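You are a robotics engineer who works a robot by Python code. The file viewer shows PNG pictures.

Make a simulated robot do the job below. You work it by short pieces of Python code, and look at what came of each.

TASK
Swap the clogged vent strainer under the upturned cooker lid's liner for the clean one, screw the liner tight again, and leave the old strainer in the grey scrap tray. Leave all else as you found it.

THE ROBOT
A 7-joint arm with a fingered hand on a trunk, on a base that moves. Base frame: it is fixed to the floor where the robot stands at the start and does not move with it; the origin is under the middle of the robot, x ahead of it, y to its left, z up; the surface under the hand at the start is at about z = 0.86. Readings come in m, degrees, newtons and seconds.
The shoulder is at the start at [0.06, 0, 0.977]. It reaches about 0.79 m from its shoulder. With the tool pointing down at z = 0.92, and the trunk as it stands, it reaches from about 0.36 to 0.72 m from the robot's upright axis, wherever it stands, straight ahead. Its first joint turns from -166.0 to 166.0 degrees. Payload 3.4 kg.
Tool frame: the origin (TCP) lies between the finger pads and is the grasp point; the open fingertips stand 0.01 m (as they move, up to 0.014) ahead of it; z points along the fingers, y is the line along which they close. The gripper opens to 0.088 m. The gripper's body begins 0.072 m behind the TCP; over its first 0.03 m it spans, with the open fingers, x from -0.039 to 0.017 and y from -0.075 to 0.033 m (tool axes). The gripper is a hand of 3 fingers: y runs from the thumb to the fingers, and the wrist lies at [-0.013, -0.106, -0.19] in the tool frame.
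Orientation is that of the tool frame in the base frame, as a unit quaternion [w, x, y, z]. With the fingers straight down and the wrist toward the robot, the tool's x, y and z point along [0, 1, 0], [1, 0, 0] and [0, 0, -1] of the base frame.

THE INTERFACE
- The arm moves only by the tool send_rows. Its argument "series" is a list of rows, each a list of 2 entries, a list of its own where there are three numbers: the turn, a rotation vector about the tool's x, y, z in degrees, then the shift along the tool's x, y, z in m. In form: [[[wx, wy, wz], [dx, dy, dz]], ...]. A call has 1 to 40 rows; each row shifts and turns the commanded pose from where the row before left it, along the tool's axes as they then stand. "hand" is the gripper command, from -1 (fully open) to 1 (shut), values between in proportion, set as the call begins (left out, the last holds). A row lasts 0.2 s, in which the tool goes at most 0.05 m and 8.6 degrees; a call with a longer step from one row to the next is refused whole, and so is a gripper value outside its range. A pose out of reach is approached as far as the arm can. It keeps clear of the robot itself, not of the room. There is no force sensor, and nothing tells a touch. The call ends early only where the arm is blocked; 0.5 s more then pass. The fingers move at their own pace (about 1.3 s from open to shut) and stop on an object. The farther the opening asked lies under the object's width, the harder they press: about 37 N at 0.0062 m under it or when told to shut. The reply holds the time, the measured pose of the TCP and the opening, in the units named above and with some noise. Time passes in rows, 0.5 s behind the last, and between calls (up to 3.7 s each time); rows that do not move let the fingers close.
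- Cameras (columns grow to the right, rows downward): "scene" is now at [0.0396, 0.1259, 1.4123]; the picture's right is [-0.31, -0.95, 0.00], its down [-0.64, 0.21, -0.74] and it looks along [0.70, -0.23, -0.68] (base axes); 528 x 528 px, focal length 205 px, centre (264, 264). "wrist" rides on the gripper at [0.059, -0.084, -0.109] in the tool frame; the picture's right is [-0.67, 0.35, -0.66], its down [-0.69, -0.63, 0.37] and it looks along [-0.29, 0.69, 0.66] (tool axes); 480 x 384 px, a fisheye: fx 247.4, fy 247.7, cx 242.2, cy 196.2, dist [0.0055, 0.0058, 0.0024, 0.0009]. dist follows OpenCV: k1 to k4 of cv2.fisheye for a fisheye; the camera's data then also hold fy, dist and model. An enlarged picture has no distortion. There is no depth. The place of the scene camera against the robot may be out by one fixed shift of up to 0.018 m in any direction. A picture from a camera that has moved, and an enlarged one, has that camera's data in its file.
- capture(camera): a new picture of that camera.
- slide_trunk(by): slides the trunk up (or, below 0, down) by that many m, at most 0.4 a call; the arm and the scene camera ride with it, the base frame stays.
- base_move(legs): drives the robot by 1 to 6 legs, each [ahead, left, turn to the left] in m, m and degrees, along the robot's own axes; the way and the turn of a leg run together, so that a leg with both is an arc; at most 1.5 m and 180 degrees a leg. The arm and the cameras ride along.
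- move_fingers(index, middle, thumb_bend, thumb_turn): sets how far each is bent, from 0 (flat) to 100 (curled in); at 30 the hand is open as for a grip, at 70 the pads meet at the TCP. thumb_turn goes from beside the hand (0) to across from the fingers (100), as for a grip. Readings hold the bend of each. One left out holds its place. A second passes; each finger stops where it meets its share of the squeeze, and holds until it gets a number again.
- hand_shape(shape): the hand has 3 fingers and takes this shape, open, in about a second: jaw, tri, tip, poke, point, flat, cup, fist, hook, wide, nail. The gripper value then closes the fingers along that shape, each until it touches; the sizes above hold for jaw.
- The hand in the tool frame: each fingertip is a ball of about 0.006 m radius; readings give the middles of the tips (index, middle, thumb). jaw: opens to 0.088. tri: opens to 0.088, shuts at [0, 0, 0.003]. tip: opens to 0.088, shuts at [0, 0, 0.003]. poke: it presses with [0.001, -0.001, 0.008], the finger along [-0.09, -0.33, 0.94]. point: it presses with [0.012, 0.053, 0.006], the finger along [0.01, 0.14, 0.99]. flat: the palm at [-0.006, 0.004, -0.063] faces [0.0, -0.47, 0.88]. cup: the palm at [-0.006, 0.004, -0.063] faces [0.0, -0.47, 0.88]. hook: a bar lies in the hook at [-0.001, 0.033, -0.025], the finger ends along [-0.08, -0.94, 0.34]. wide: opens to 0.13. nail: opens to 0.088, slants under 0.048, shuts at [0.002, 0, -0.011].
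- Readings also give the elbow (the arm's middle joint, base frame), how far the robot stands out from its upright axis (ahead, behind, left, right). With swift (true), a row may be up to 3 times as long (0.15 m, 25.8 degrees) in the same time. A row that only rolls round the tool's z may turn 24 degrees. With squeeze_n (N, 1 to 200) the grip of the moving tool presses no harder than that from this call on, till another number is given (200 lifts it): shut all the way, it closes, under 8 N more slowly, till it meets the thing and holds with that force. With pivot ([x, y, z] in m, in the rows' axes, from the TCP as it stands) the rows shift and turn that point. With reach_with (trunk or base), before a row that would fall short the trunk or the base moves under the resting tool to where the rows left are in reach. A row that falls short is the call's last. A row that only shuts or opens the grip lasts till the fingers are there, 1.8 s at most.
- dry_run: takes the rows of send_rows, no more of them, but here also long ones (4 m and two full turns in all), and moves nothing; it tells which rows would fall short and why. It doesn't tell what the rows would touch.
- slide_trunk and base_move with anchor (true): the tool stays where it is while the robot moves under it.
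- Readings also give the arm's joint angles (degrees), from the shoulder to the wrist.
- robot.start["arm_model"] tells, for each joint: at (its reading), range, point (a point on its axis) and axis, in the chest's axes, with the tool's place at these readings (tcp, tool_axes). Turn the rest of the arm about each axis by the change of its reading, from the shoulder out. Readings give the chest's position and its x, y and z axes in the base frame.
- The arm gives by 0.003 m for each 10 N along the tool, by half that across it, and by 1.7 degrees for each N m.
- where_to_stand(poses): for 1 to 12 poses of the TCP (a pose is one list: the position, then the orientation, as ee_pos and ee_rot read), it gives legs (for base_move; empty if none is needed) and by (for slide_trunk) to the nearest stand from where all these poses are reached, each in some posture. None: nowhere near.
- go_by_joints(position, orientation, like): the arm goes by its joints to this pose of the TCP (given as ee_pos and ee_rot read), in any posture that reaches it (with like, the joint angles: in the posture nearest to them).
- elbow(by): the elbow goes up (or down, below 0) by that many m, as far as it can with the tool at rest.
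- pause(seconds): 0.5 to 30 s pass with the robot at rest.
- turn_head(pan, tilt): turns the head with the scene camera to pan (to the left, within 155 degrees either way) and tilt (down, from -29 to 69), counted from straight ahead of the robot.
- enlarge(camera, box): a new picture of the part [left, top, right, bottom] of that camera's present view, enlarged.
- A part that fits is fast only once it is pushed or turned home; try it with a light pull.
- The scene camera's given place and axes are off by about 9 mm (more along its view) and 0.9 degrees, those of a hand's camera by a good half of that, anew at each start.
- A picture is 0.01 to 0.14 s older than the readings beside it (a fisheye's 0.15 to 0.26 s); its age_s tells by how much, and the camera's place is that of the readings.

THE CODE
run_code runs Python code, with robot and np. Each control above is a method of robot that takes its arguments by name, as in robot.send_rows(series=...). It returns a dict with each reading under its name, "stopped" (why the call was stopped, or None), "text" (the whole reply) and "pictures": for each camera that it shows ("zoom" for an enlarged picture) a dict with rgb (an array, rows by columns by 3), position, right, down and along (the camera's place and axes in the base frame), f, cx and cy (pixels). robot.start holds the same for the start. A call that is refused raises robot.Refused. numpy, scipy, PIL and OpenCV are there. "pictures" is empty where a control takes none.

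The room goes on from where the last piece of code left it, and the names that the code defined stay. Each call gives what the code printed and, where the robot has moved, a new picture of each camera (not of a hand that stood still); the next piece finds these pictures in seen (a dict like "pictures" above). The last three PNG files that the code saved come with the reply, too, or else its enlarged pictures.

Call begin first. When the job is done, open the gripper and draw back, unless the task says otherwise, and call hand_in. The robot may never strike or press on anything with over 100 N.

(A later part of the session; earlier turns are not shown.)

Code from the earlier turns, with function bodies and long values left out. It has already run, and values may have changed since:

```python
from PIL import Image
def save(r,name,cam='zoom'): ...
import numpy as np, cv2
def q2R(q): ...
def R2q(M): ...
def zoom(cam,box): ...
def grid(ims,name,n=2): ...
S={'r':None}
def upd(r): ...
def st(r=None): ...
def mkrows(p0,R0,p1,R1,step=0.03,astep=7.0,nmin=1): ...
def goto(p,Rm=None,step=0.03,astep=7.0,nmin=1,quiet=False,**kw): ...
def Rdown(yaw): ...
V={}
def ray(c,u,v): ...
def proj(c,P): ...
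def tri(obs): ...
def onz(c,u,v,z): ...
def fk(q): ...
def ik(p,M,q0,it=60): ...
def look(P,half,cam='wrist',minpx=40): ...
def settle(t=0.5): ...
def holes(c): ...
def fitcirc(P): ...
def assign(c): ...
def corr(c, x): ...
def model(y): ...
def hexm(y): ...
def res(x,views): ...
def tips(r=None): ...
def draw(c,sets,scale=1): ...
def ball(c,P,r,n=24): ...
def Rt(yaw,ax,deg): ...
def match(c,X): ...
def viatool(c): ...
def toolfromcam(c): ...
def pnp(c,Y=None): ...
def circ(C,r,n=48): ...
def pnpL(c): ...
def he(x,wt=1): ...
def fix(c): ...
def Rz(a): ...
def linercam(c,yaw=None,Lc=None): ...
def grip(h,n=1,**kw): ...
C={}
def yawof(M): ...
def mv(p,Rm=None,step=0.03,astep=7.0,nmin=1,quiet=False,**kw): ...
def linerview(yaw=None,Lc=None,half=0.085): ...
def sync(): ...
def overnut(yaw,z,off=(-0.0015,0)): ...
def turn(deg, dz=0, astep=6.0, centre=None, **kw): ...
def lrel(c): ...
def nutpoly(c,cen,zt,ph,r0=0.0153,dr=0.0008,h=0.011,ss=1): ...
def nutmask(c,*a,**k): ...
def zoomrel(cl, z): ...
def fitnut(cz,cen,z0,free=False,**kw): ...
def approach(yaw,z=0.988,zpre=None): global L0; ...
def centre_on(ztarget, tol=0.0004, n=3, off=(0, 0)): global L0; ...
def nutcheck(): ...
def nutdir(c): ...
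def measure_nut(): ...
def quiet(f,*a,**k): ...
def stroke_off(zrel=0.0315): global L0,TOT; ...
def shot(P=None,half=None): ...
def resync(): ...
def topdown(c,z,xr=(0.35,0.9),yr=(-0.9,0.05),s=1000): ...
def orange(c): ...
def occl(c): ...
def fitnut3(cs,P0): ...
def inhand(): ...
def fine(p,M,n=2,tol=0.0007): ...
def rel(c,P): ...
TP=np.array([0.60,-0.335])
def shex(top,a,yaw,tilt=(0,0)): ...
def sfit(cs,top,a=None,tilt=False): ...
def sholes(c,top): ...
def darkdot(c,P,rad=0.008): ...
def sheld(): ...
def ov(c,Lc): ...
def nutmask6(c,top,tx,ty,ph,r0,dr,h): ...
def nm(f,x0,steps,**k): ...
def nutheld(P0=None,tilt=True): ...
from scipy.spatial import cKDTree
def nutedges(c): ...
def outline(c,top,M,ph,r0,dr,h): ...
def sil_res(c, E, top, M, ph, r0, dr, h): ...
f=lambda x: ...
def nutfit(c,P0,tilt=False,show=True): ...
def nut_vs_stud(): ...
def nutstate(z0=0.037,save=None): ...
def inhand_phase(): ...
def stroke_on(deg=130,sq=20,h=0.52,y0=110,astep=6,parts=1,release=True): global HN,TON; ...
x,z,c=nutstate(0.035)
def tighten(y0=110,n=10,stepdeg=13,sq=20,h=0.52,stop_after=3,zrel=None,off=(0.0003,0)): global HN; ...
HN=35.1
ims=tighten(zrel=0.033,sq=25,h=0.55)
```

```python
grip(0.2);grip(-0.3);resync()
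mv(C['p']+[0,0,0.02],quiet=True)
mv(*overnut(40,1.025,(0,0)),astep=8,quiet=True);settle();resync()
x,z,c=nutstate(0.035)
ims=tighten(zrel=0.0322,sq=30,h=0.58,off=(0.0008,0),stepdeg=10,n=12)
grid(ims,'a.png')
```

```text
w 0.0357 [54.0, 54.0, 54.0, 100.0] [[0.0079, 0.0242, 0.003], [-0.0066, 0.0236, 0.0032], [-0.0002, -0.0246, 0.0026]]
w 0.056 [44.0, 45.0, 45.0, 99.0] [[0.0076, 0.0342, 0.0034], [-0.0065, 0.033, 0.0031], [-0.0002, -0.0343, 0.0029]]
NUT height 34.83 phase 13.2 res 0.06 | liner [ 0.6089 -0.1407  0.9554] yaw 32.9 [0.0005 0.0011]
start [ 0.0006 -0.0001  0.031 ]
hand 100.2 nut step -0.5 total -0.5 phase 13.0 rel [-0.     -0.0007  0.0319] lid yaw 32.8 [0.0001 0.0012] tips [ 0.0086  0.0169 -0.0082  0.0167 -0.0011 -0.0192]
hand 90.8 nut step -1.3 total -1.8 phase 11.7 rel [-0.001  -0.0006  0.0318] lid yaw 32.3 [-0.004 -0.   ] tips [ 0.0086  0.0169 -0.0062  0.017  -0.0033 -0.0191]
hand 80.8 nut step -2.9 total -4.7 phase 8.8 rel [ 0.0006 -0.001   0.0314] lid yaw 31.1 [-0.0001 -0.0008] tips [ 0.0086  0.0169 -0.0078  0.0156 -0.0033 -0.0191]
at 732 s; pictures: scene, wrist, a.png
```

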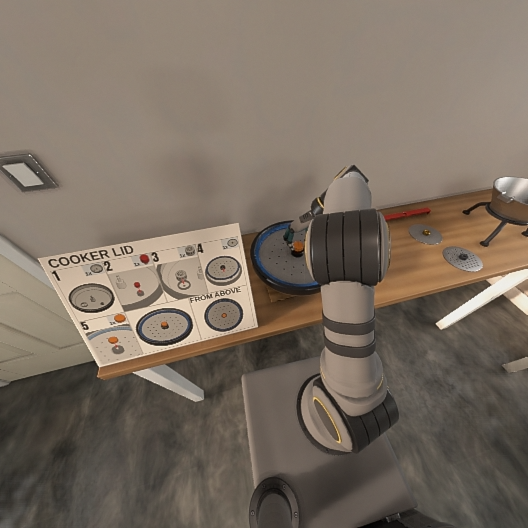

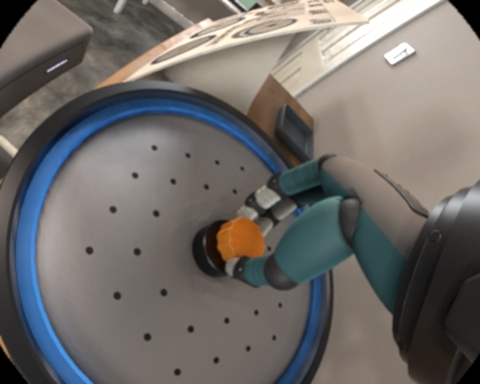

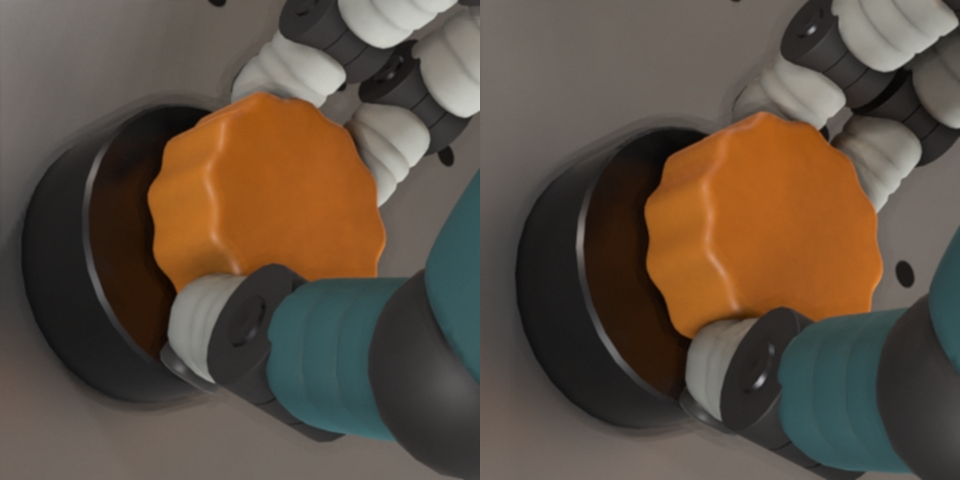

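```python
grip(0.2);grip(-0.3);resync()
mv(C['p']+[0,0,0.02],quiet=True)
mv(*overnut(40,1.025,(0,0)),astep=8,quiet=True);settle();resync()
x,z,c=nutstate(0.035);LYAW=c['Lyaw'];L0=c['Lp']
ims=tighten(y0=70,zrel=0.0315,sq=37,h=0.62,off=(0.0,0),stepdeg=8,n=5,stop_after=5)
grip(0.2);grip(-0.3);resync()
mv(C['p']+[0,0,0.02],quiet=True)
mv(*overnut(40,1.025,(0,0)),astep=8,quiet=True);settle();resync()
x,z,c=nutstate(0.035)
grid(ims+[z['rgb']],'a.png',3)
```

```text
w 0.0358 [53.0, 54.0, 52.0, 100.0] [[0.0074, 0.0231, 0.0025], [-0.0071, 0.0235, 0.0036], [-0.0005, -0.0248, 0.0011]]
w 0.0599 [44.0, 44.0, 43.0, 100.0] [[0.0075, 0.0351, 0.0048], [-0.0069, 0.035, 0.0023], [-0.0002, -0.0343, 0.0024]]
NUT height 34.94 phase 11.0 res 0.06 | liner [ 0.6105 -0.1403  0.9563] yaw 32.4 [-0.0012  0.0034]
start [-0.001  -0.0003  0.0303]
hand 62.1 nut step -0.3 total -0.3 phase 10.7 rel [-0.0012 -0.0013  0.0291] lid yaw 32.3 [-0.0004 -0.0005] tips [ 0.0097  0.0143 -0.0067  0.0174 -0.0017 -0.019 ]
hand 54.1 nut step -0.5 total -0.7 phase 10.2 rel [-0.001  -0.0021  0.0293] lid yaw 32.1 [-0.0011  0.0021] tips [ 0.008   0.0142 -0.0077  0.0159 -0.003  -0.02  ]
hand 46.3 nut step -2.0 total -2.7 phase 8.2 rel [ 0.     -0.0018  0.0301] lid yaw 32.2 [0.0021 0.0018] tips [ 0.008   0.0161 -0.0075  0.0146 -0.001  -0.0196]
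hand 38.6 nut step -1.6 total -4.3 phase 6.7 rel [-0.0005 -0.002   0.0299] lid yaw 32.2 [0.0001 0.0016] tips [ 0.0077  0.0146 -0.0068  0.0161 -0.003  -0.0196]
hand 30.4 nut step -6.4 total -10.7 phase 0.3 rel [-0.0004 -0.0014  0.0301] lid yaw 31.8 [-0.0002  0.0025] tips [ 0.0065  0.0157 -0.0072  0.0155 -0.003  -0.0196]
w 0.0366 [54.0, 54.0, 53.0, 100.0] [[0.0075, 0.024, 0.0022], [-0.0087, 0.0246, 0.0033], [-0.0004, -0.0249, 0.0021]]
w 0.0539 [45.0, 45.0, 46.0, 100.0] [[0.007, 0.0343, 0.0028], [-0.0081, 0.0336, 0.0026], [-0.0003, -0.0355, 0.0021]]
NUT height 34.91 phase 0.8 res 0.05 | liner [ 0.6101 -0.1422  0.955 ] yaw 32.3 [0.0019 0.001 ]
at 755 s; pictures: scene, wrist, a.png
```

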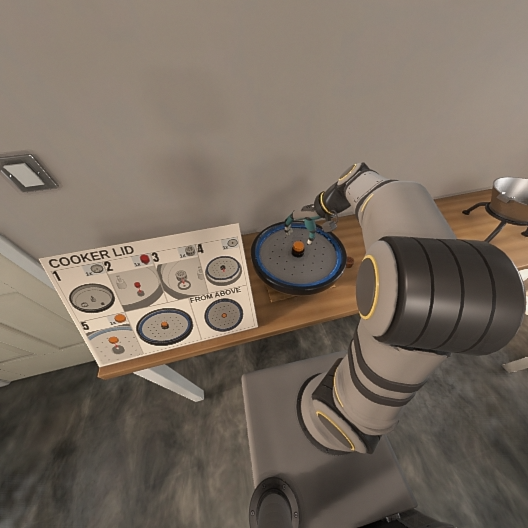

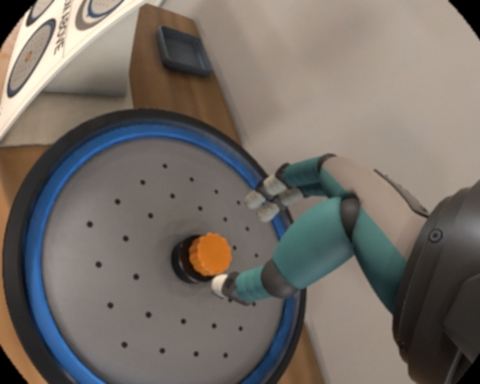

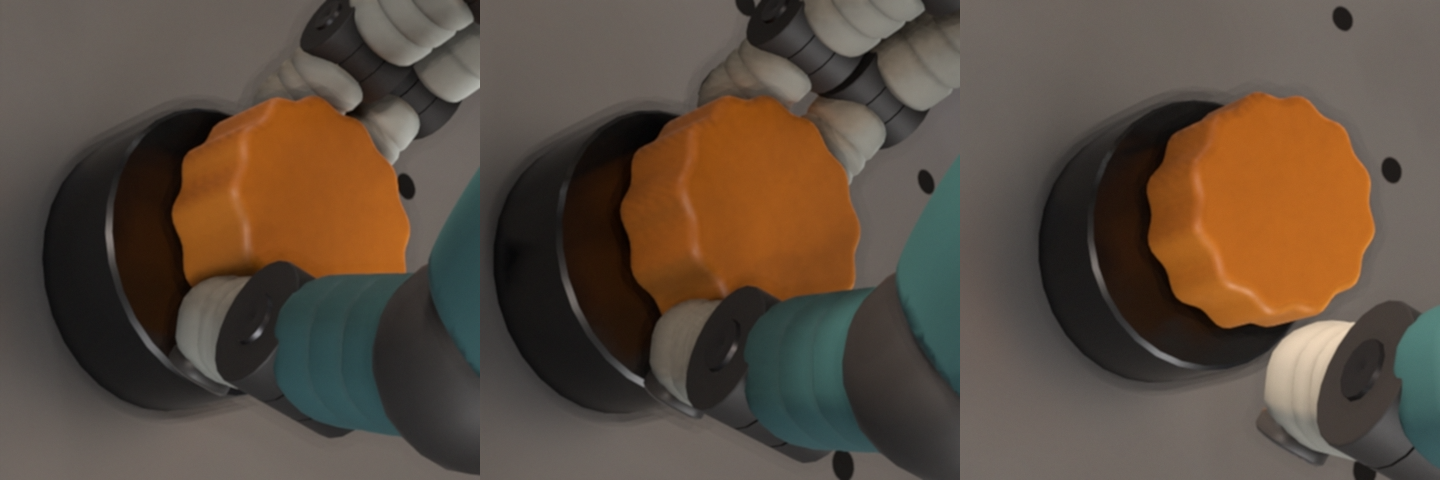

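```python
LYAW=c['Lyaw'];L0=c['Lp']
ims=tighten(y0=100,zrel=0.0315,sq=37,h=0.62,off=(0.0003,0),stepdeg=8,n=12,stop_after=7)
grip(0.2);grip(-0.3);resync()
mv(C['p']+[0,0,0.02],quiet=True)
mv(*overnut(40,1.025,(0,0)),astep=8,quiet=True);settle();resync()
x,z,c=nutstate(0.035)
grid(ims+[z['rgb']],'a.png',3)
```

```text
start [-0.0003 -0.0004  0.0317]
hand 92.3 nut step -0.1 total -0.1 phase 0.4 rel [-0.0017 -0.0003  0.0305] lid yaw 32.1 [0.0007 0.0008] tips [ 0.0096  0.0155 -0.0067  0.0155 -0.002  -0.0189]
hand 85.0 nut step -1.1 total -1.2 phase 29.3 rel [-0.0012 -0.0003  0.0306] lid yaw 31.3 [ 0.0008 -0.0007] tips [ 0.0096  0.0155 -0.0068  0.0173 -0.0028 -0.0189]
hand 76.7 nut step -0.2 total -1.4 phase 29.1 rel [-0.0012 -0.0002  0.0305] lid yaw 31.9 [0.004  0.0056] tips [ 0.0089  0.015  -0.0068  0.0173 -0.0044 -0.0181]
hand 69.2 nut step -9.6 total -11.1 phase 19.4 rel [-0.0013 -0.0003  0.0306] lid yaw 31.9 [0.001  0.0006] tips [ 0.0081  0.0153 -0.0075  0.0169  0.     -0.019 ]
hand 60.9 nut step -7.1 total -18.1 phase 12.4 rel [-0.0021 -0.0006  0.0305] lid yaw 31.7 [-0.001  -0.0012] tips [ 0.0076  0.0129 -0.0094  0.0161  0.0096 -0.0154]
hand 52.8 nut step 0.3 total -17.9 phase 12.6 rel [-0.0053 -0.0015  0.0303] lid yaw 32.1 [ 0.0049 -0.0006] tips [ 0.0074  0.0113 -0.0071  0.0175  0.0041 -0.0173]
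w 0.0347 [54.0, 54.0, 54.0, 100.0] [[0.0071, 0.0239, 0.0029], [-0.0071, 0.0231, 0.0037], [0.0006, -0.0252, 0.0036]]
w 0.0563 [44.0, 44.0, 45.0, 99.0] [[0.0081, 0.0348, 0.003], [-0.008, 0.0334, 0.0042], [0.0, -0.035, 0.003]]
NUT height 34.91 phase 13.8 res 0.05 | liner [ 0.6096 -0.142   0.9558] yaw 32.5 [0.001  0.0011]
at 773 s; pictures: scene, wrist, a.png
```

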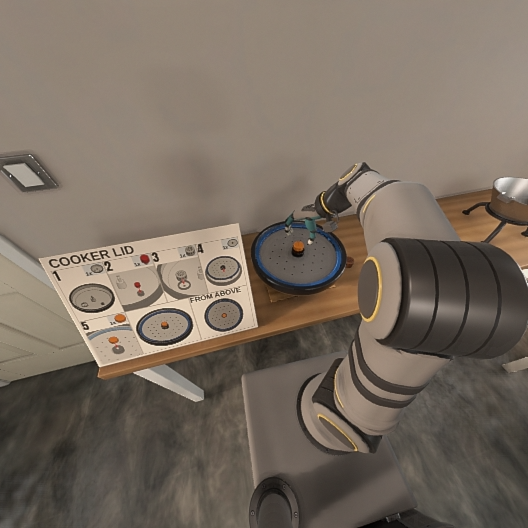

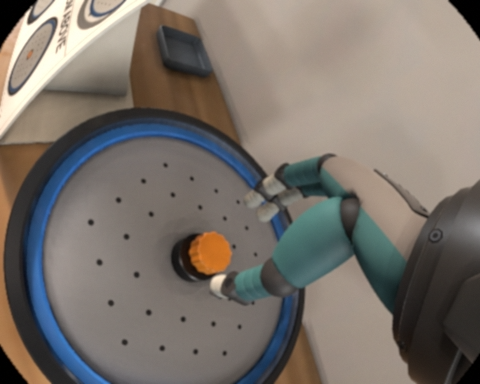

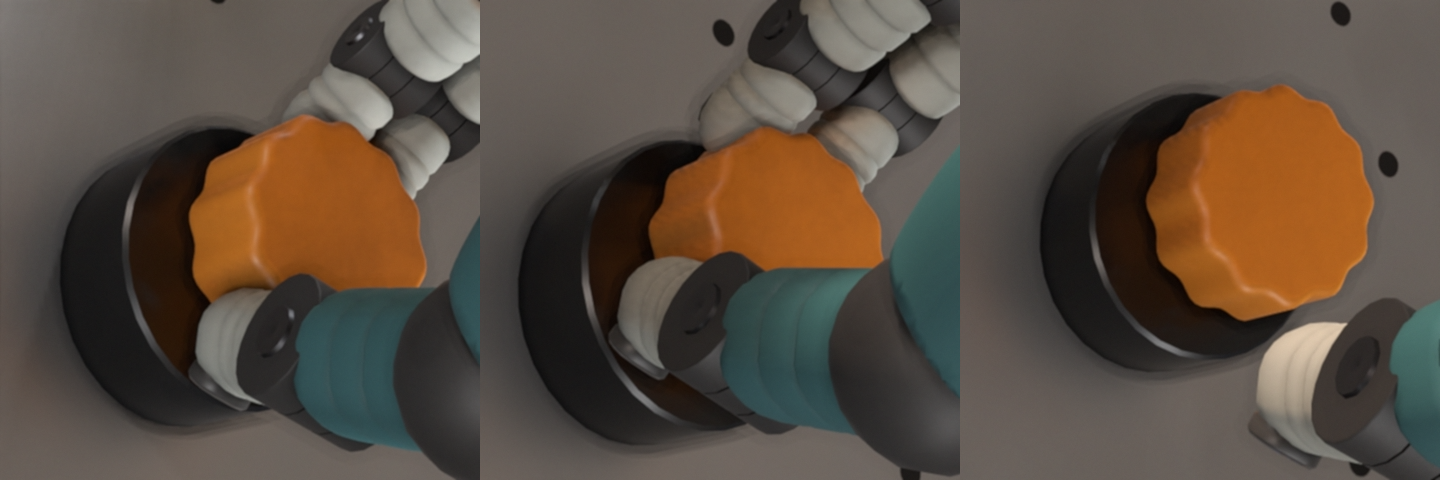

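```python
def state():
    global LYAW,L0
    quiet(grip,0.2);quiet(grip,-0.3);resync()
    mv(C['p']+[0,0,0.02],quiet=True)
    mv(*overnut(40,1.025,(0,0)),astep=8,quiet=True);settle();resync()
    x,z,c=nutstate(0.035);LYAW=c['Lyaw'];L0=c['Lp'];return z
for y0 in (80,70):
    ims=tighten(y0=y0,zrel=0.032,sq=37,h=0.60,off=(0.0008,0),stepdeg=8,n=5,stop_after=7)
    z=state()
grid(ims+[z['rgb']],'a.png',3)
```

```text
start [0.     0.     0.0296]
hand 71.7 nut step 0.4 total 0.4 phase 14.1 rel [ 0.     -0.0003  0.0311] lid yaw 32.4 [-0.0006  0.001 ] tips [ 0.0078  0.0158 -0.0076  0.0163 -0.0018 -0.019 ]
hand 63.9 nut step -0.7 total -0.2 phase 13.4 rel [-0.0007 -0.0006  0.031 ] lid yaw 32.2 [ 0.0032 -0.0003] tips [ 0.0072  0.0146 -0.0079  0.0163 -0.0039 -0.019 ]
hand 56.2 nut step -1.1 total -1.4 phase 12.3 rel [ 0.0001 -0.0013  0.0313] lid yaw 31.4 [0.0005 0.0014] tips [ 0.0068  0.016  -0.0079  0.0163 -0.0039 -0.019 ]
hand 48.3 nut step 0.4 total -1.0 phase 12.7 rel [ 0.0007 -0.0016  0.0312] lid yaw 31.9 [0.0006 0.0006] tips [ 0.0067  0.0149 -0.0087  0.0155 -0.0031 -0.0198]
hand 40.3 nut step -1.0 total -1.9 phase 11.7 rel [ 0.0008 -0.0016  0.0311] lid yaw 31.1 [ 0.0007 -0.0002] tips [ 0.0083  0.0151 -0.0074  0.0142 -0.0044 -0.019 ]
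NUT height 34.86 phase 13.3 res 0.06 | liner [ 0.6095 -0.1415  0.9548] yaw 32.0 [-0.0009  0.002 ]
start [0.0007 0.0002 0.0325]
hand 62.7 nut step -0.4 total -0.4 phase 13.0 rel [-0.0001  0.0004  0.0308] lid yaw 32.0 [-0.0007  0.0002] tips [ 0.0093  0.0152 -0.0079  0.017  -0.0036 -0.0169]
hand 54.6 nut step -0.2 total -0.6 phase 12.8 rel [ 0.0005 -0.0001  0.0309] lid yaw 32.0 [0.0005 0.0013] tips [ 0.0082  0.0169 -0.007   0.0168 -0.0033 -0.0179]
hand 47.0 nut step -0.8 total -1.4 phase 12.1 rel [ 0.001  -0.0002  0.0309] lid yaw 31.6 [-0.0013  0.0001] tips [ 0.0071  0.0169 -0.007   0.0168 -0.0033 -0.0179]
hand 39.1 nut step -0.1 total -1.4 phase 12.0 rel [ 0.002  -0.0001  0.0312] lid yaw 31.5 [-0.0013  0.0029] tips [ 0.0089  0.0169 -0.0077  0.0157 -0.0049 -0.0173]
hand 30.6 nut step 0.5 total -0.9 phase 12.5 rel [0.0081 0.0009 0.0308] lid yaw 32.4 [-0.0012  0.0009] tips [ 0.0063  0.0191 -0.0068  0.0135 -0.0005 -0.0152]
NUT height 34.92 phase 13.0 res 0.05 | liner [ 0.6091 -0.136   0.9555] yaw 32.6 [0.0012 0.0029]
at 804 s; pictures: scene, wrist, a.png
```

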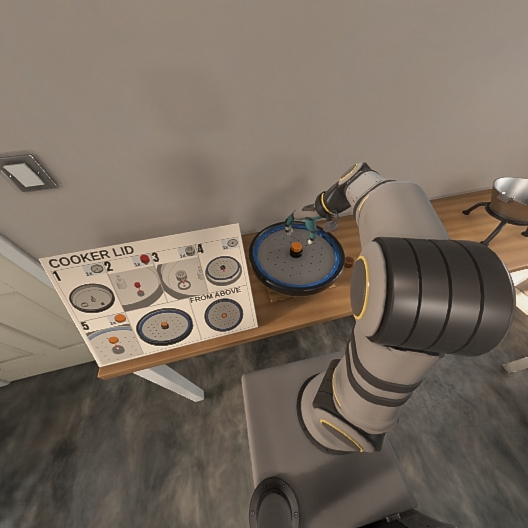

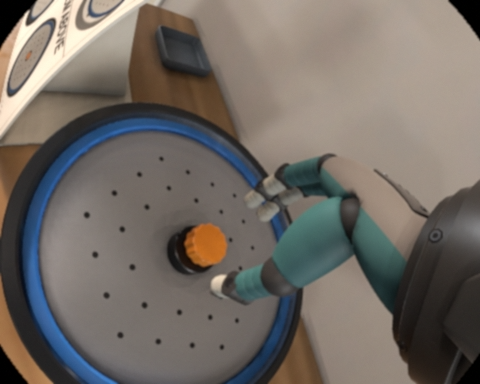

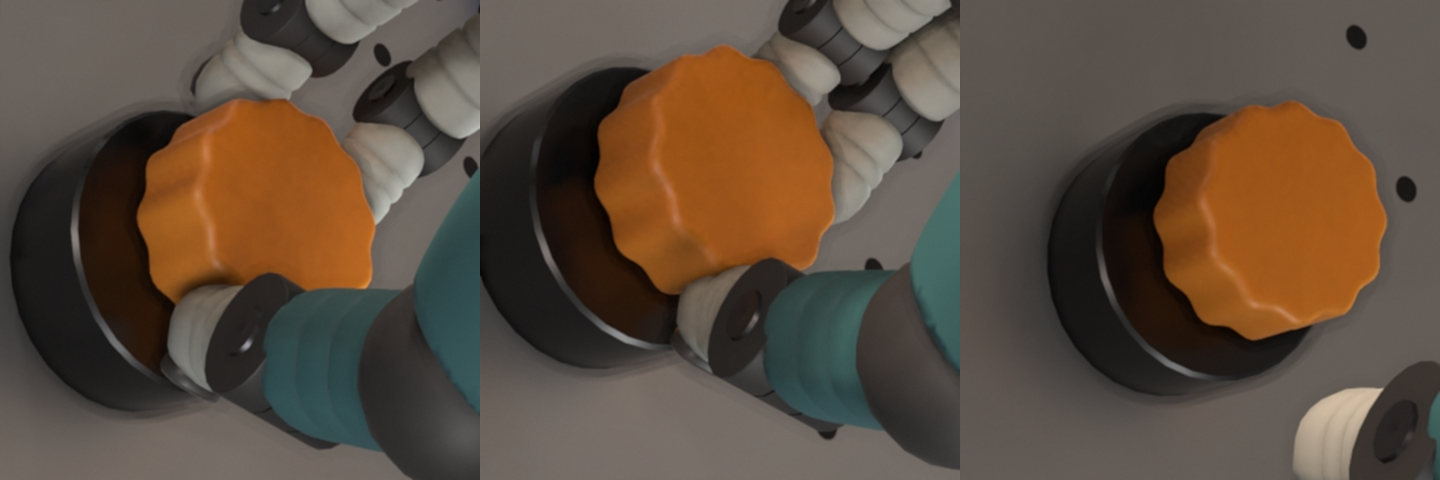

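```python
mv([0.62,-0.14,1.10],Rdown(60),quiet=True)
mv([0.66,-0.12,1.12],Rdown(80),quiet=True);settle();resync()
V['tr1']=shot();V['tr1z']=shot([0.74,0.25,0.87],0.12)
mv([0.62,-0.08,1.25],Rdown(60),quiet=True);settle();resync()
V['tr2']=shot();V['tr2z']=shot([0.74,0.25,0.87],0.12)
grid([cv2.resize(V['tr1']['rgb'],None,fx=2,fy=2),cv2.resize(V['tr2']['rgb'],None,fx=2,fy=2)],'a.png')
grid([V['tr1z']['rgb'],V['tr2z']['rgb']],'b.png')
```

```text
at 809 s; pictures: scene, wrist, a.png, b.png
```

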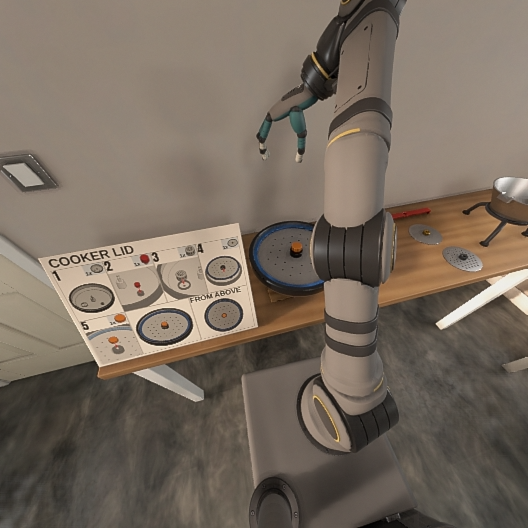

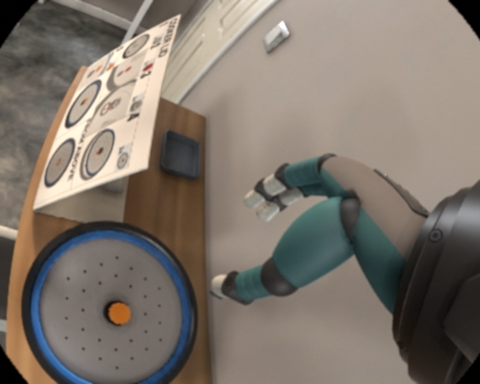

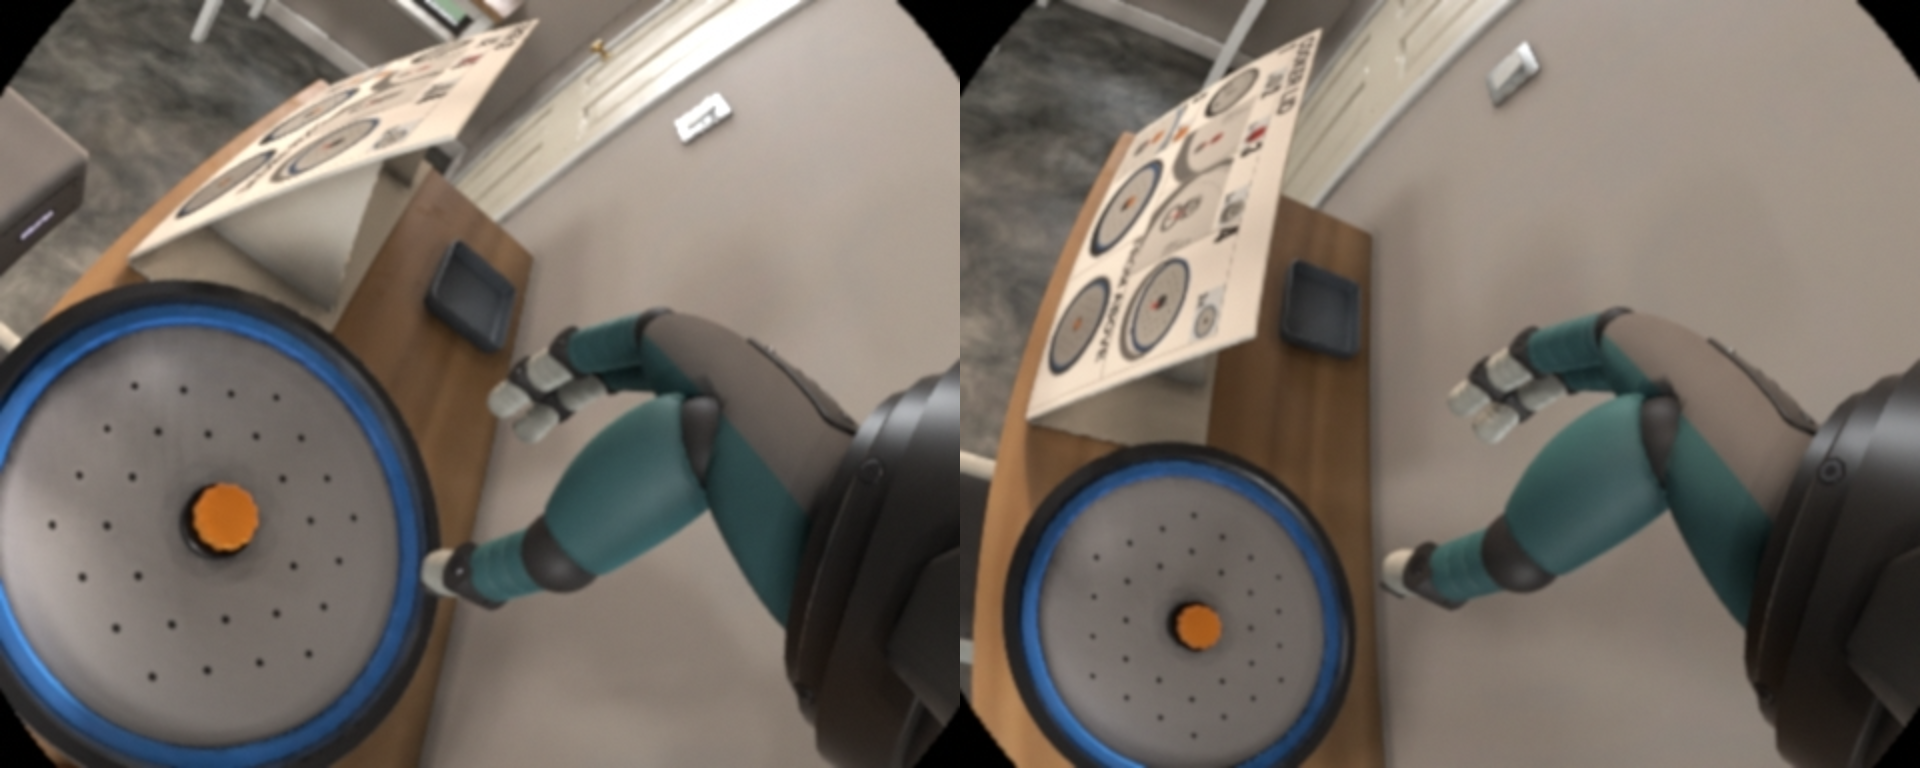

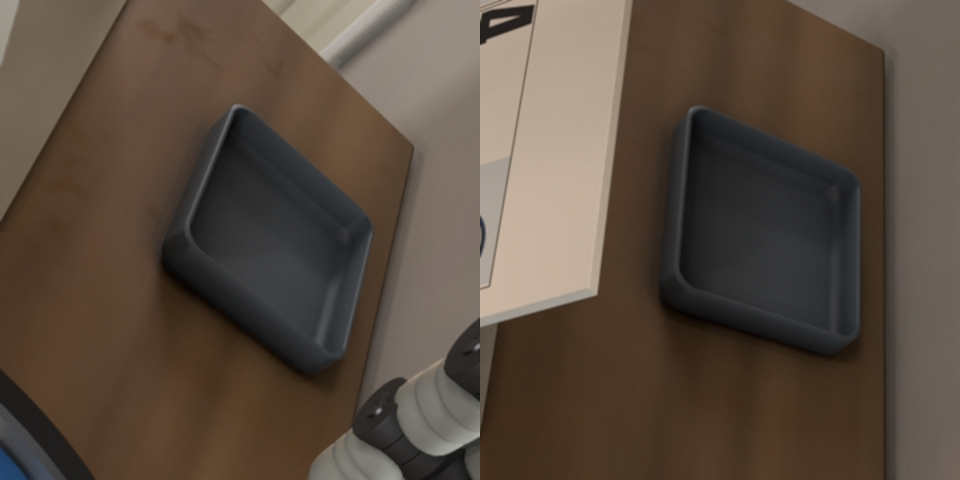

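```python
A,B=V['tr1z'],V['tr2z']
cs_=[tri([(A,*a),(B,b[0]-480,b[1])]) for a,b in [((238,106),(693,108)),((371,229),(858,183)),((339,359),(853,339)),((186,240),(677,276))]]
for c_ in cs_: print('tray',c_)
TR=np.mean([c_[0] for c_ in cs_],0);print(TR)
print('table corner',tri([(A,413,147),(B,884-480,50)]))
print('sheet TR',tri([(V['tr1'],454/2,136/2),(V['tr2'],(1256-960)/2,336/2)]))
print('sheet TL',tri([(V['tr1'],537/2,19/2),(V['tr2'],(1321-960)/2,29/2)]))
print('sheet BR',tri([(V['tr1'],130/2,257/2),(V['tr2'],(1028-960)/2,420/2)]))
print('plate back',onz(V['tr1'],335/2,325/2,0.862),onz(V['tr1'],428/2,165/2,0.862))
print('back edge',onz(V['tr2'],(1378-960)/2,600/2,0.86),onz(V['tr2'],(1372-960)/2,300/2,0.86))
print(S['r']['text'])
```

```text
tray (array([0.6887, 0.3189, 0.8827]), [0.0003, 0.0003])
tray (array([0.793 , 0.3194, 0.8832]), [0.0002, 0.0002])
tray (array([0.7953, 0.2096, 0.8853]), [0.001, 0.001])
tray (array([0.6972, 0.2172, 0.873 ]), [0.001, 0.001])
[0.7436 0.2663 0.8811]
table corner (array([0.8226, 0.467 , 0.856 ]), [0.0002, 0.0002])
sheet TR (array([0.5862, 0.0291, 1.1259]), [0.0006, 0.0006])
sheet TL (array([0.5644, 0.4478, 1.1239]), [0.0011, 0.0011])
sheet BR (array([0.4386, 0.0216, 0.8723]), [0.0005, 0.0005])
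plate back [0.623  0.1064 0.862 ] [0.6007 0.4474 0.862 ]
back edge [ 0.8496 -0.0955  0.86  ] [0.8285 0.3281 0.86  ]
time_s: 808.8
ee_pos: [0.6208, -0.0802, 1.2507]
ee_rot: [-0.002, 0.259, 0.966, -0.002]
gripper_width: 0.0578
shape: tri
bend: [44.0, 44.0, 44.0, 99.0]
fingertips: [[0.0087, 0.0341, 0.0029], [-0.0065, 0.0343, 0.0035], [0.0004, -0.0353, 0.0026]]
joint angles: [-12.9, 26.7, -52.6, 38.2, 64.5, 111.3, -64.0]
elbow: [0.3453, -0.0961, 1.2513]
trunk travel left (down, up): [-0.499, 0.091]
robot x, y, heading: [0.1476, -0.0986, 0.1]
stands out: [0.514, 0.263, 0.262, 0.263]
chest position: [0.1487, -0.1006, 1.025]
chest axes: [[1.0, 0.0, 0.0002], [0.0, 1.0, -0.0005], [-0.0002, 0.0005, 1.0]]
head pan, tilt: [-12.0, 50.1]
at 809 s; pictures: none, as the robot has not moved
```

```python
sTR=np.array([0.586,0.029,1.126]);sTL=np.array([0.564,0.450,1.125]);sBR=np.array([0.439,0.020,0.865]);sBL=sBR+sTL-sTR
uu,vv=np.meshgrid(np.linspace(0,1,43),np.linspace(0,1,31))
SH=(sBR+uu[...,None]*(sBL-sBR)+vv[...,None]*(sTR-sBR)).reshape(-1,3)
top=sBR+0.85*(sTR-sBR);bk=np.array([0.628,0.03,0.86])
SH=np.vstack([SH,(top+uu[...,None]*(sBL-sBR)+vv[...,None]*(bk-top)).reshape(-1,3)]);KD=cKDTree(SH)
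wn=np.array([1,0.05,0]);wn/=np.linalg.norm(wn);wp=np.array([0.8285,0.328,0])
def spheres(q,chest,head):
    p,M,pts,axs=fk(q);Q=Rz(head);W=lambda x:x@Q.T+chest
    sh,el,wr=pts[1],pts[3],pts[5];out=[]
    for t in np.linspace(0,1,8): out+=[(sh+(el-sh)*t,0.06,'up'),(el+(wr-el)*t,0.05,'fore')]
    out+=[(el,0.08,'elbow'),(wr,0.065,'wrist'),(p+M@[-0.013,-0.07,-0.14],0.05,'flange'),(p+M@[-0.01,-0.02,-0.085],0.05,'palm'),(p+M@[0.067,-0.092,-0.115],0.025,'cam'),(p+M@[0,0.035,-0.03],0.03,'fing'),(p+M@[0,-0.03,-0.03],0.025,'thumb')]
    return [(W(c),r,n) for c,r,n in out]
def clear(q,chest,head):
    sp=spheres(q,chest,head);Cc=np.array([s[0] for s in sp]);rr=np.array([s[1] for s in sp])
    d1=KD.query(Cc)[0]-rr;d2=(wp-Cc)@wn-rr
    return round(d1.min(),3),sp[d1.argmin()][2],round(d2.min(),3),sp[d2.argmin()][2]
Tg=np.array([0.738,0.27,0.885])
out=[]
for bx,by,hd in [(0.46,0.80,-87),(0.40,0.80,-70),(0.35,0.78,-60),(0.48,0.76,-87),(0.17,0.0,20),(0.17,-0.1,30)]:
  for cz in (1.05,1.11):
    for yaw in ([-50,-60,-70,-80] if by>0.5 else [50,70,90]):
        ch=np.array([bx,by,cz]);Q=Rz(hd)
        q,e=ik(Q.T@(Tg-ch),Q.T@Rdown(yaw),[0,10,0,90,0,50,0],100)
        if e<1e-3: print(bx,by,hd,cz,yaw,clear(q,ch,hd),q.round())
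```

```text
0.46 0.8 -87 1.05 -50 (np.float64(-0.01), 'fore', np.float64(0.042), 'fing') [-12.  36.  15.  93.   2.  15. -18.]
0.46 0.8 -87 1.05 -60 (np.float64(0.006), 'fore', np.float64(0.047), 'fing') [-20.  35.   7.  95. -11.  14.   8.]
0.46 0.8 -87 1.05 -70 (np.float64(0.023), 'fore', np.float64(0.031), 'cam') [-29.  35.  -1.  95. -24.  16.  33.]
0.46 0.8 -87 1.05 -80 (np.float64(0.04), 'fore', np.float64(0.013), 'cam') [-36.  35.  -6.  94. -33.  20.  53.]
0.46 0.8 -87 1.11 -50 (np.float64(0.0), 'fore', np.float64(0.042), 'fing') [-12.  44.  15.  93.  -0.   8. -18.]
0.46 0.8 -87 1.11 -60 (np.float64(0.019), 'fore', np.float64(0.047), 'fing') [-23.  43.   4.  94. -11.   6.   8.]
0.46 0.8 -87 1.11 -70 (np.float64(0.038), 'fore', np.float64(0.031), 'cam') [-34.  43.  -8.  95. -22.   7.  35.]
0.46 0.8 -87 1.11 -80 (np.float64(0.055), 'fore', np.float64(0.013), 'cam') [-42.  44. -15.  93. -32.  12.  57.]
0.4 0.8 -70 1.05 -50 (np.float64(-0.017), 'fore', np.float64(0.042), 'fing') [ -4.  40.   9.  86.   2.  18. -12.]
0.4 0.8 -70 1.05 -60 (np.float64(-0.001), 'fore', np.float64(0.047), 'fing') [-13.  39.   1.  87.  -8.  17.  10.]
0.4 0.8 -70 1.05 -70 (np.float64(0.016), 'fore', np.float64(0.031), 'cam') [-20.  40.  -6.  86. -18.  19.  32.]
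0.4 0.8 -70 1.05 -80 (np.float64(0.032), 'fore', np.float64(0.013), 'cam') [-26.  41. -11.  85. -25.  24.  50.]
0.4 0.8 -70 1.11 -50 (np.float64(-0.007), 'fore', np.float64(0.042), 'fing') [ -4.  48.   9.  85.   0.  11. -12.]
0.4 0.8 -70 1.11 -60 (np.float64(0.01), 'fore', np.float64(0.047), 'fing') [-14.  47.  -1.  86.  -8.  10.  11.]
0.4 0.8 -70 1.11 -70 (np.float64(0.028), 'fore', np.float64(0.031), 'cam') [-23.  48. -10.  86. -17.  12.  34.]
0.4 0.8 -70 1.11 -80 (np.float64(0.044), 'fore', np.float64(0.013), 'cam') [-29.  49. -16.  84. -24.  17.  53.]
0.35 0.78 -60 1.05 -50 (np.float64(-0.023), 'fore', np.float64(0.042), 'fing') [-3. 42.  4. 82. -0. 19. -5.]
0.35 0.78 -60 1.05 -60 (np.float64(-0.009), 'fore', np.float64(0.047), 'fing') [-11.  42.  -4.  83.  -9.  19.  17.]
0.35 0.78 -60 1.05 -70 (np.float64(0.007), 'fore', np.float64(0.031), 'cam') [-17.  42. -10.  82. -18.  22.  37.]
0.35 0.78 -60 1.05 -80 (np.float64(0.023), 'fore', np.float64(0.013), 'cam') [-22.  44. -14.  80. -23.  28.  53.]
0.35 0.78 -60 1.11 -50 (np.float64(-0.012), 'fore', np.float64(0.042), 'fing') [-3. 49.  4. 82. -1. 12. -5.]
0.35 0.78 -60 1.11 -60 (np.float64(0.003), 'fore', np.float64(0.047), 'fing') [-12.  49.  -6.  83.  -9.  12.  18.]
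0.35 0.78 -60 1.11 -70 (np.float64(0.019), 'fore', np.float64(0.031), 'cam') [-20.  50. -13.  82. -16.  15.  39.]
0.35 0.78 -60 1.11 -80 (np.float64(0.034), 'fore', np.float64(0.013), 'cam') [-25.  52. -18.  79. -22.  21.  56.]
0.48 0.76 -87 1.05 -50 (np.float64(-0.002), 'fore', np.float64(0.042), 'fing') [ -9.  28.  17. 106.   8.  10. -23.]
0.48 0.76 -87 1.05 -60 (np.float64(0.014), 'fore', np.float64(0.047), 'fing') [-21.  27.   6. 108. -11.   9.   8.]
0.48 0.76 -87 1.05 -70 (np.float64(0.031), 'fore', np.float64(0.031), 'cam') [-34.  27.  -5. 108. -29.  11.  39.]
0.48 0.76 -87 1.05 -80 (np.float64(0.045), 'fore', np.float64(0.013), 'cam') [-40.  28.  -9. 107. -42.  16.  63.]
0.48 0.76 -87 1.11 -50 (np.float64(0.008), 'fore', np.float64(0.042), 'fing') [ -9.  38.  17. 106.   5.   2. -22.]
0.48 0.76 -87 1.11 -60 (np.float64(0.029), 'fore', np.float64(0.047), 'fing') [-25.  36.   1. 107. -10.   0.   8.]
0.48 0.76 -87 1.11 -70 (np.float64(0.051), 'fore', np.float64(0.031), 'cam') [-42.  36. -15. 108. -23.   1.  39.]
0.48 0.76 -87 1.11 -80 (np.float64(0.067), 'fore', np.float64(0.013), 'cam') [-51.  38. -23. 107. -39.   6.  67.]
0.17 0.0 20 1.05 50 (np.float64(-0.037), 'fore', np.float64(0.039), 'fing') [ 12.  44.  17.  81.  18.  26. -47.]
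0.17 0.0 20 1.05 70 (np.float64(-0.031), 'fore', np.float64(0.042), 'palm') [ 15.  51.  20.  70.  23.  41. -70.]
0.17 0.0 20 1.05 90 (np.float64(-0.039), 'fore', np.float64(0.021), 'wrist') [ 14.  60.  20.  52.  21.  61. -85.]
0.17 0.0 20 1.11 50 (np.float64(-0.028), 'fore', np.float64(0.04), 'fing') [ 14.  52.  20.  80.  16.  19. -50.]
0.17 0.0 20 1.11 70 (np.float64(-0.022), 'fore', np.float64(0.042), 'palm') [ 17.  58.  22.  69.  21.  35. -73.]
0.17 0.0 20 1.11 90 (np.float64(-0.034), 'fore', np.float64(0.021), 'wrist') [ 14.  67.  21.  52.  20.  55. -88.]
0.17 -0.1 30 1.05 50 (np.float64(-0.043), 'fore', np.float64(0.039), 'fing') [  7.  53.  11.  64.  11.  30. -31.]
0.17 -0.1 30 1.05 70 (np.float64(-0.036), 'fore', np.float64(0.042), 'palm') [ 12.  61.  16.  51.  17.  44. -57.]
0.17 -0.1 30 1.11 50 (np.float64(-0.041), 'fore', np.float64(0.04), 'fing') [  9.  60.  13.  63.   9.  23. -33.]
0.17 -0.1 30 1.11 70 (np.float64(-0.033), 'fore', np.float64(0.042), 'palm') [ 13.  67.  19.  51.  16.  39. -60.]
at 809 s; pictures: none, as the robot has not moved
```

```python
mv([0.60,-0.22,1.12],Rdown(30),quiet=True)
mv([*TP,1.05],Rdown(25),quiet=True);resync()
mv([*TP,0.915],Rdown(25),step=0.02,quiet=True);settle();resync()
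OT=np.array([0.6003,-0.3365,0.884])
a=shot(OT-[0,0,0.01],0.03)
grid([draw(c,[(proj(c,circ(OT-[0,0,0.001],0.018)),'red'),(proj(c,circ(OT-[0,0,0.024],0.018)),'yellow')]) for c in (a,V['old1'])],'a.png')
```

```text
at 815 s; pictures: scene, wrist, a.png
```

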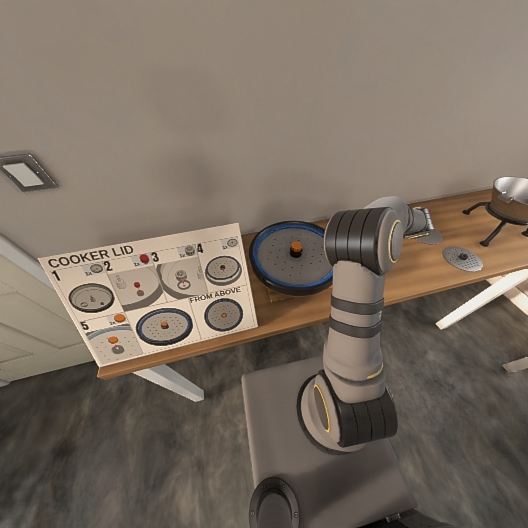

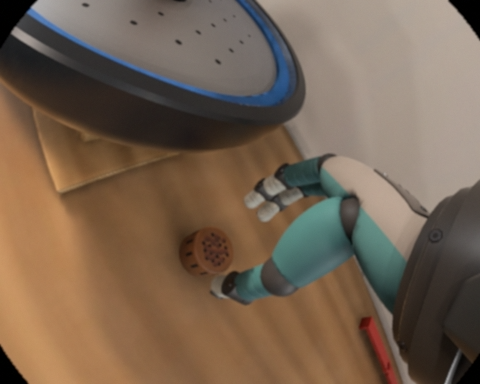

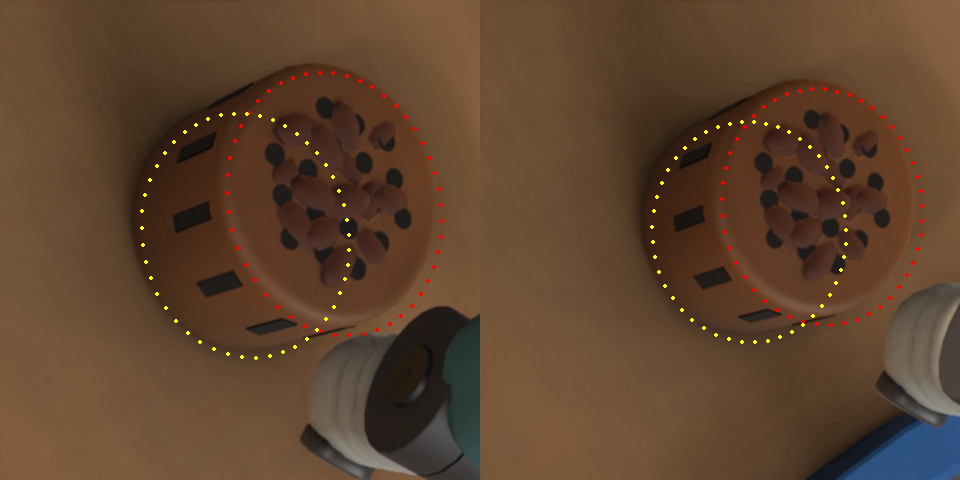

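```python
OT=np.array([0.5996,-0.335,0.884])
mv([*OT[:2],0.8795],Rdown(25),step=0.008,quiet=True);fine([*OT[:2],0.8795],Rdown(25))
grip(0.43,squeeze_n=20)
mv(C['p']+[0,0,0.03],step=0.005,quiet=True);a=shot(S['p'],0.03)
mv([*OT[:2],1.05],Rdown(25),step=0.02,quiet=True)
mv([0.55,-0.14,1.18],Rdown(10),step=0.02);b=shot(S['p'],0.03)
upd(robot.slide_trunk(by=0.055));resync();print(S['r']['text'])
upd(robot.turn_head(pan=75,tilt=50))
grid([a['rgb'],b['rgb']],'a.png')
```

```text
at [ 0.5999 -0.3352  0.8796] err [ 0.0003 -0.0002  0.0001]
w 0.0265 [58.0, 59.0, 56.0, 100.0] [[0.0076, 0.0191, 0.0029], [-0.009, 0.0187, 0.003], [0.0, -0.0221, 0.0017]]
pos [ 0.5496 -0.1392  1.1809] z [ 0.005 -0.004 -1.   ] yaw_y 9.7 w 0.0272 bend [58.0, 59.0, 55.0, 100.0] J [-24.2, -22.7, -27.6, 99.1, -1.7, 64.8, -14.6] stop None
time_s: 829.3
ee_pos: [0.5494, -0.1389, 1.2358]
ee_rot: [0.002, 0.645, 0.765, 0.001]
gripper_width: 0.0272
shape: tri
bend: [58.0, 59.0, 55.0, 100.0]
fingertips: [[0.0087, 0.0191, 0.003], [-0.009, 0.0187, 0.003], [0.0, -0.0221, 0.0017]]
joint angles: [-25.7, -23.0, -28.6, 98.9, -2.4, 64.9, -14.1]
elbow: [0.1494, -0.1462, 1.3315]
trunk travel left (down, up): [-0.554, 0.036]
robot x, y, heading: [0.1476, -0.0986, 0.1]
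stands out: [0.452, 0.263, 0.262, 0.263]
chest position: [0.149, -0.0992, 1.0797]
chest axes: [[1.0, 0.0, 0.0007], [0.0, 1.0, -0.0004], [-0.0007, 0.0004, 1.0]]
head pan, tilt: [-12.0, 50.1]
at 831 s; pictures: scene, wrist, a.png
```

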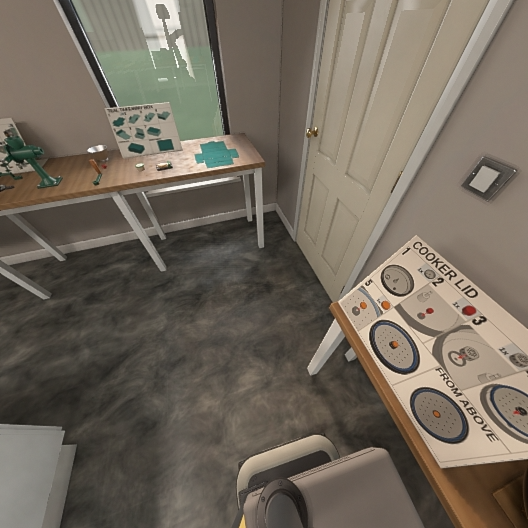

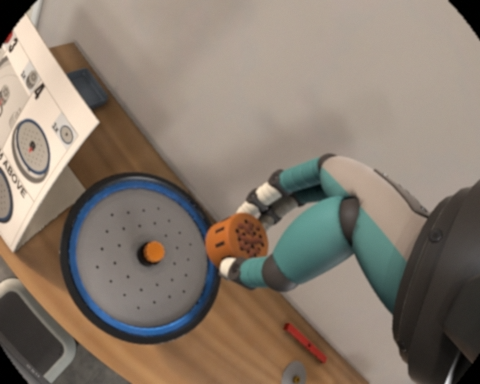

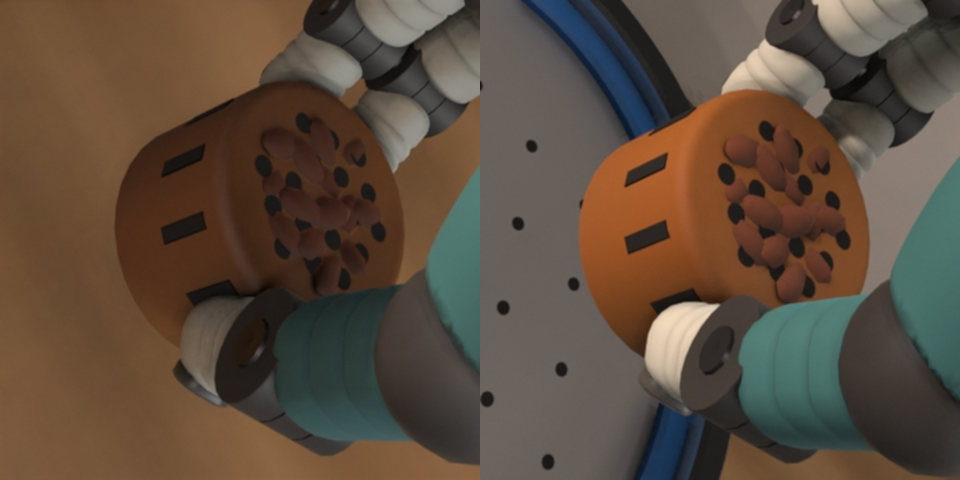

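```python
sc=seen['scene']
for n,(u,v) in dict(island=(75,445),leg=(311,375),backleg=(350,361),doorL=(340,300),doorR=(298,245),otherleg=(261,247)).items(): print(n,onz(sc,u,v,0.0))
print(robot.where_to_stand(poses=[[0.738,0.27,0.885]+R2q(Rdown(-70))])['text'])
```

```text
island [-0.8989  0.381   0.    ]
leg [0.492  0.3656 0.    ]
backleg [0.7846 0.3763 0.    ]
doorL [0.9505 0.8235 0.    ]
doorR [0.8466 1.5219 0.    ]
otherleg [ 0.4689  1.5927 -0.    ]
legs: [[0.15, 0.225, 0.0]]
by: -0.2
at 831 s; pictures: scene, wrist
```

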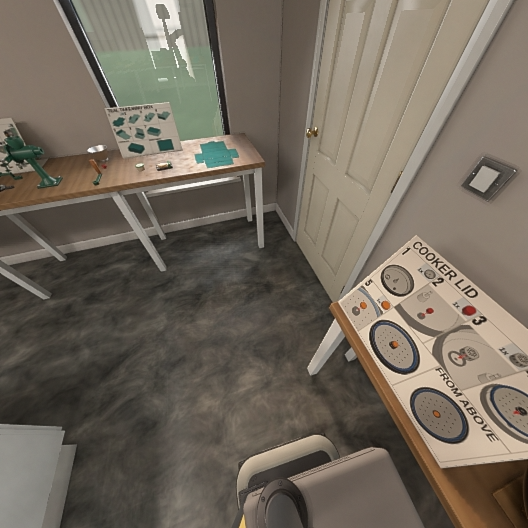

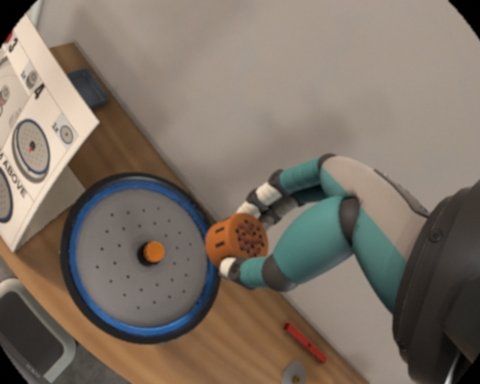

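```python
r=upd(robot.base_move(legs=[[-0.17,0,0],[0,0.97,0],[0,0,-87]]));print(r['text'])
upd(robot.turn_head(pan=25,tilt=55))
```

```text
time_s: 842.1
ee_pos: [-0.0251, 0.4639, 1.2353]
ee_rot: [0.003, 0.992, 0.123, -0.001]
gripper_width: 0.0272
shape: tri
bend: [58.0, 59.0, 56.0, 100.0]
fingertips: [[0.0082, 0.0183, 0.003], [-0.0071, 0.0185, 0.003], [0.0004, -0.0223, 0.0031]]
joint angles: [-25.7, -23.0, -28.5, 98.9, -2.5, 65.0, -14.0]
elbow: [-0.0651, 0.8642, 1.3354]
trunk travel left (down, up): [-0.553, 0.037]
robot x, y, heading: [-0.0173, 0.8669, -85.5]
stands out: [0.452, 0.268, 0.267, 0.26]
chest position: [-0.0169, 0.866, 1.0802]
chest axes: [[0.0765, -0.9971, 0.0007], [0.9971, 0.0765, -0.0004], [0.0004, 0.0007, 1.0]]
head pan, tilt: [75.0, 50.1]
at 844 s; pictures: scene, wrist
```

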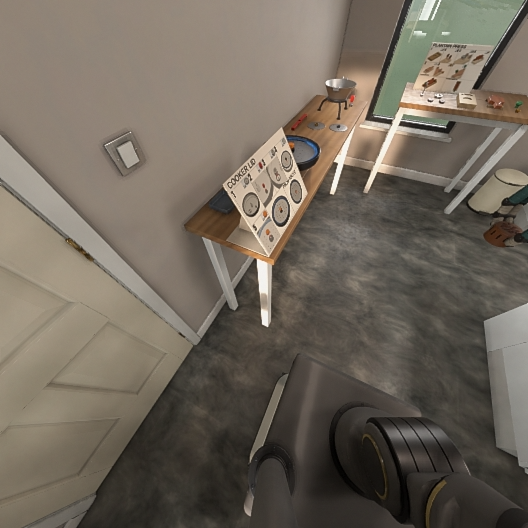

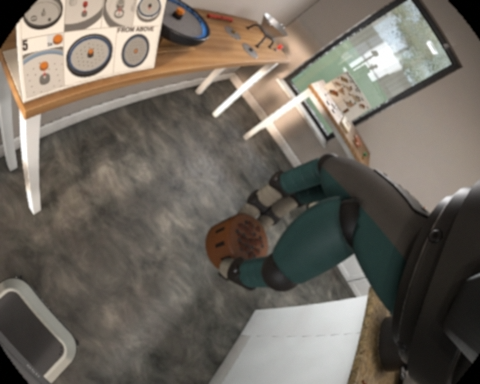

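```python
r=upd(robot.base_move(legs=[[0,0.475,0],[0.115,0,-1.5]]));print(r['text'])
upd(robot.turn_head(pan=15,tilt=50));resync()
```

```text
time_s: 848.3
ee_pos: [0.4474, 0.386, 1.2365]
ee_rot: [0.003, 0.994, 0.11, 0.0]
gripper_width: 0.0271
shape: tri
bend: [58.0, 59.0, 56.0, 100.0]
fingertips: [[0.007, 0.0193, 0.0031], [-0.0076, 0.0194, 0.0017], [0.0005, -0.0215, 0.0035]]
joint angles: [-25.7, -23.0, -28.5, 98.9, -2.5, 65.0, -14.0]
elbow: [0.4188, 0.7867, 1.3302]
trunk travel left (down, up): [-0.553, 0.037]
robot x, y, heading: [0.468, 0.7884, -87.3]
stands out: [0.452, 0.271, 0.263, 0.252]
chest position: [0.4669, 0.7897, 1.0797]
chest axes: [[0.0504, -0.9987, 0.0007], [0.9987, 0.0504, -0.0004], [0.0004, 0.0007, 1.0]]
head pan, tilt: [25.0, 54.9]
at 849 s; pictures: scene, wrist
```

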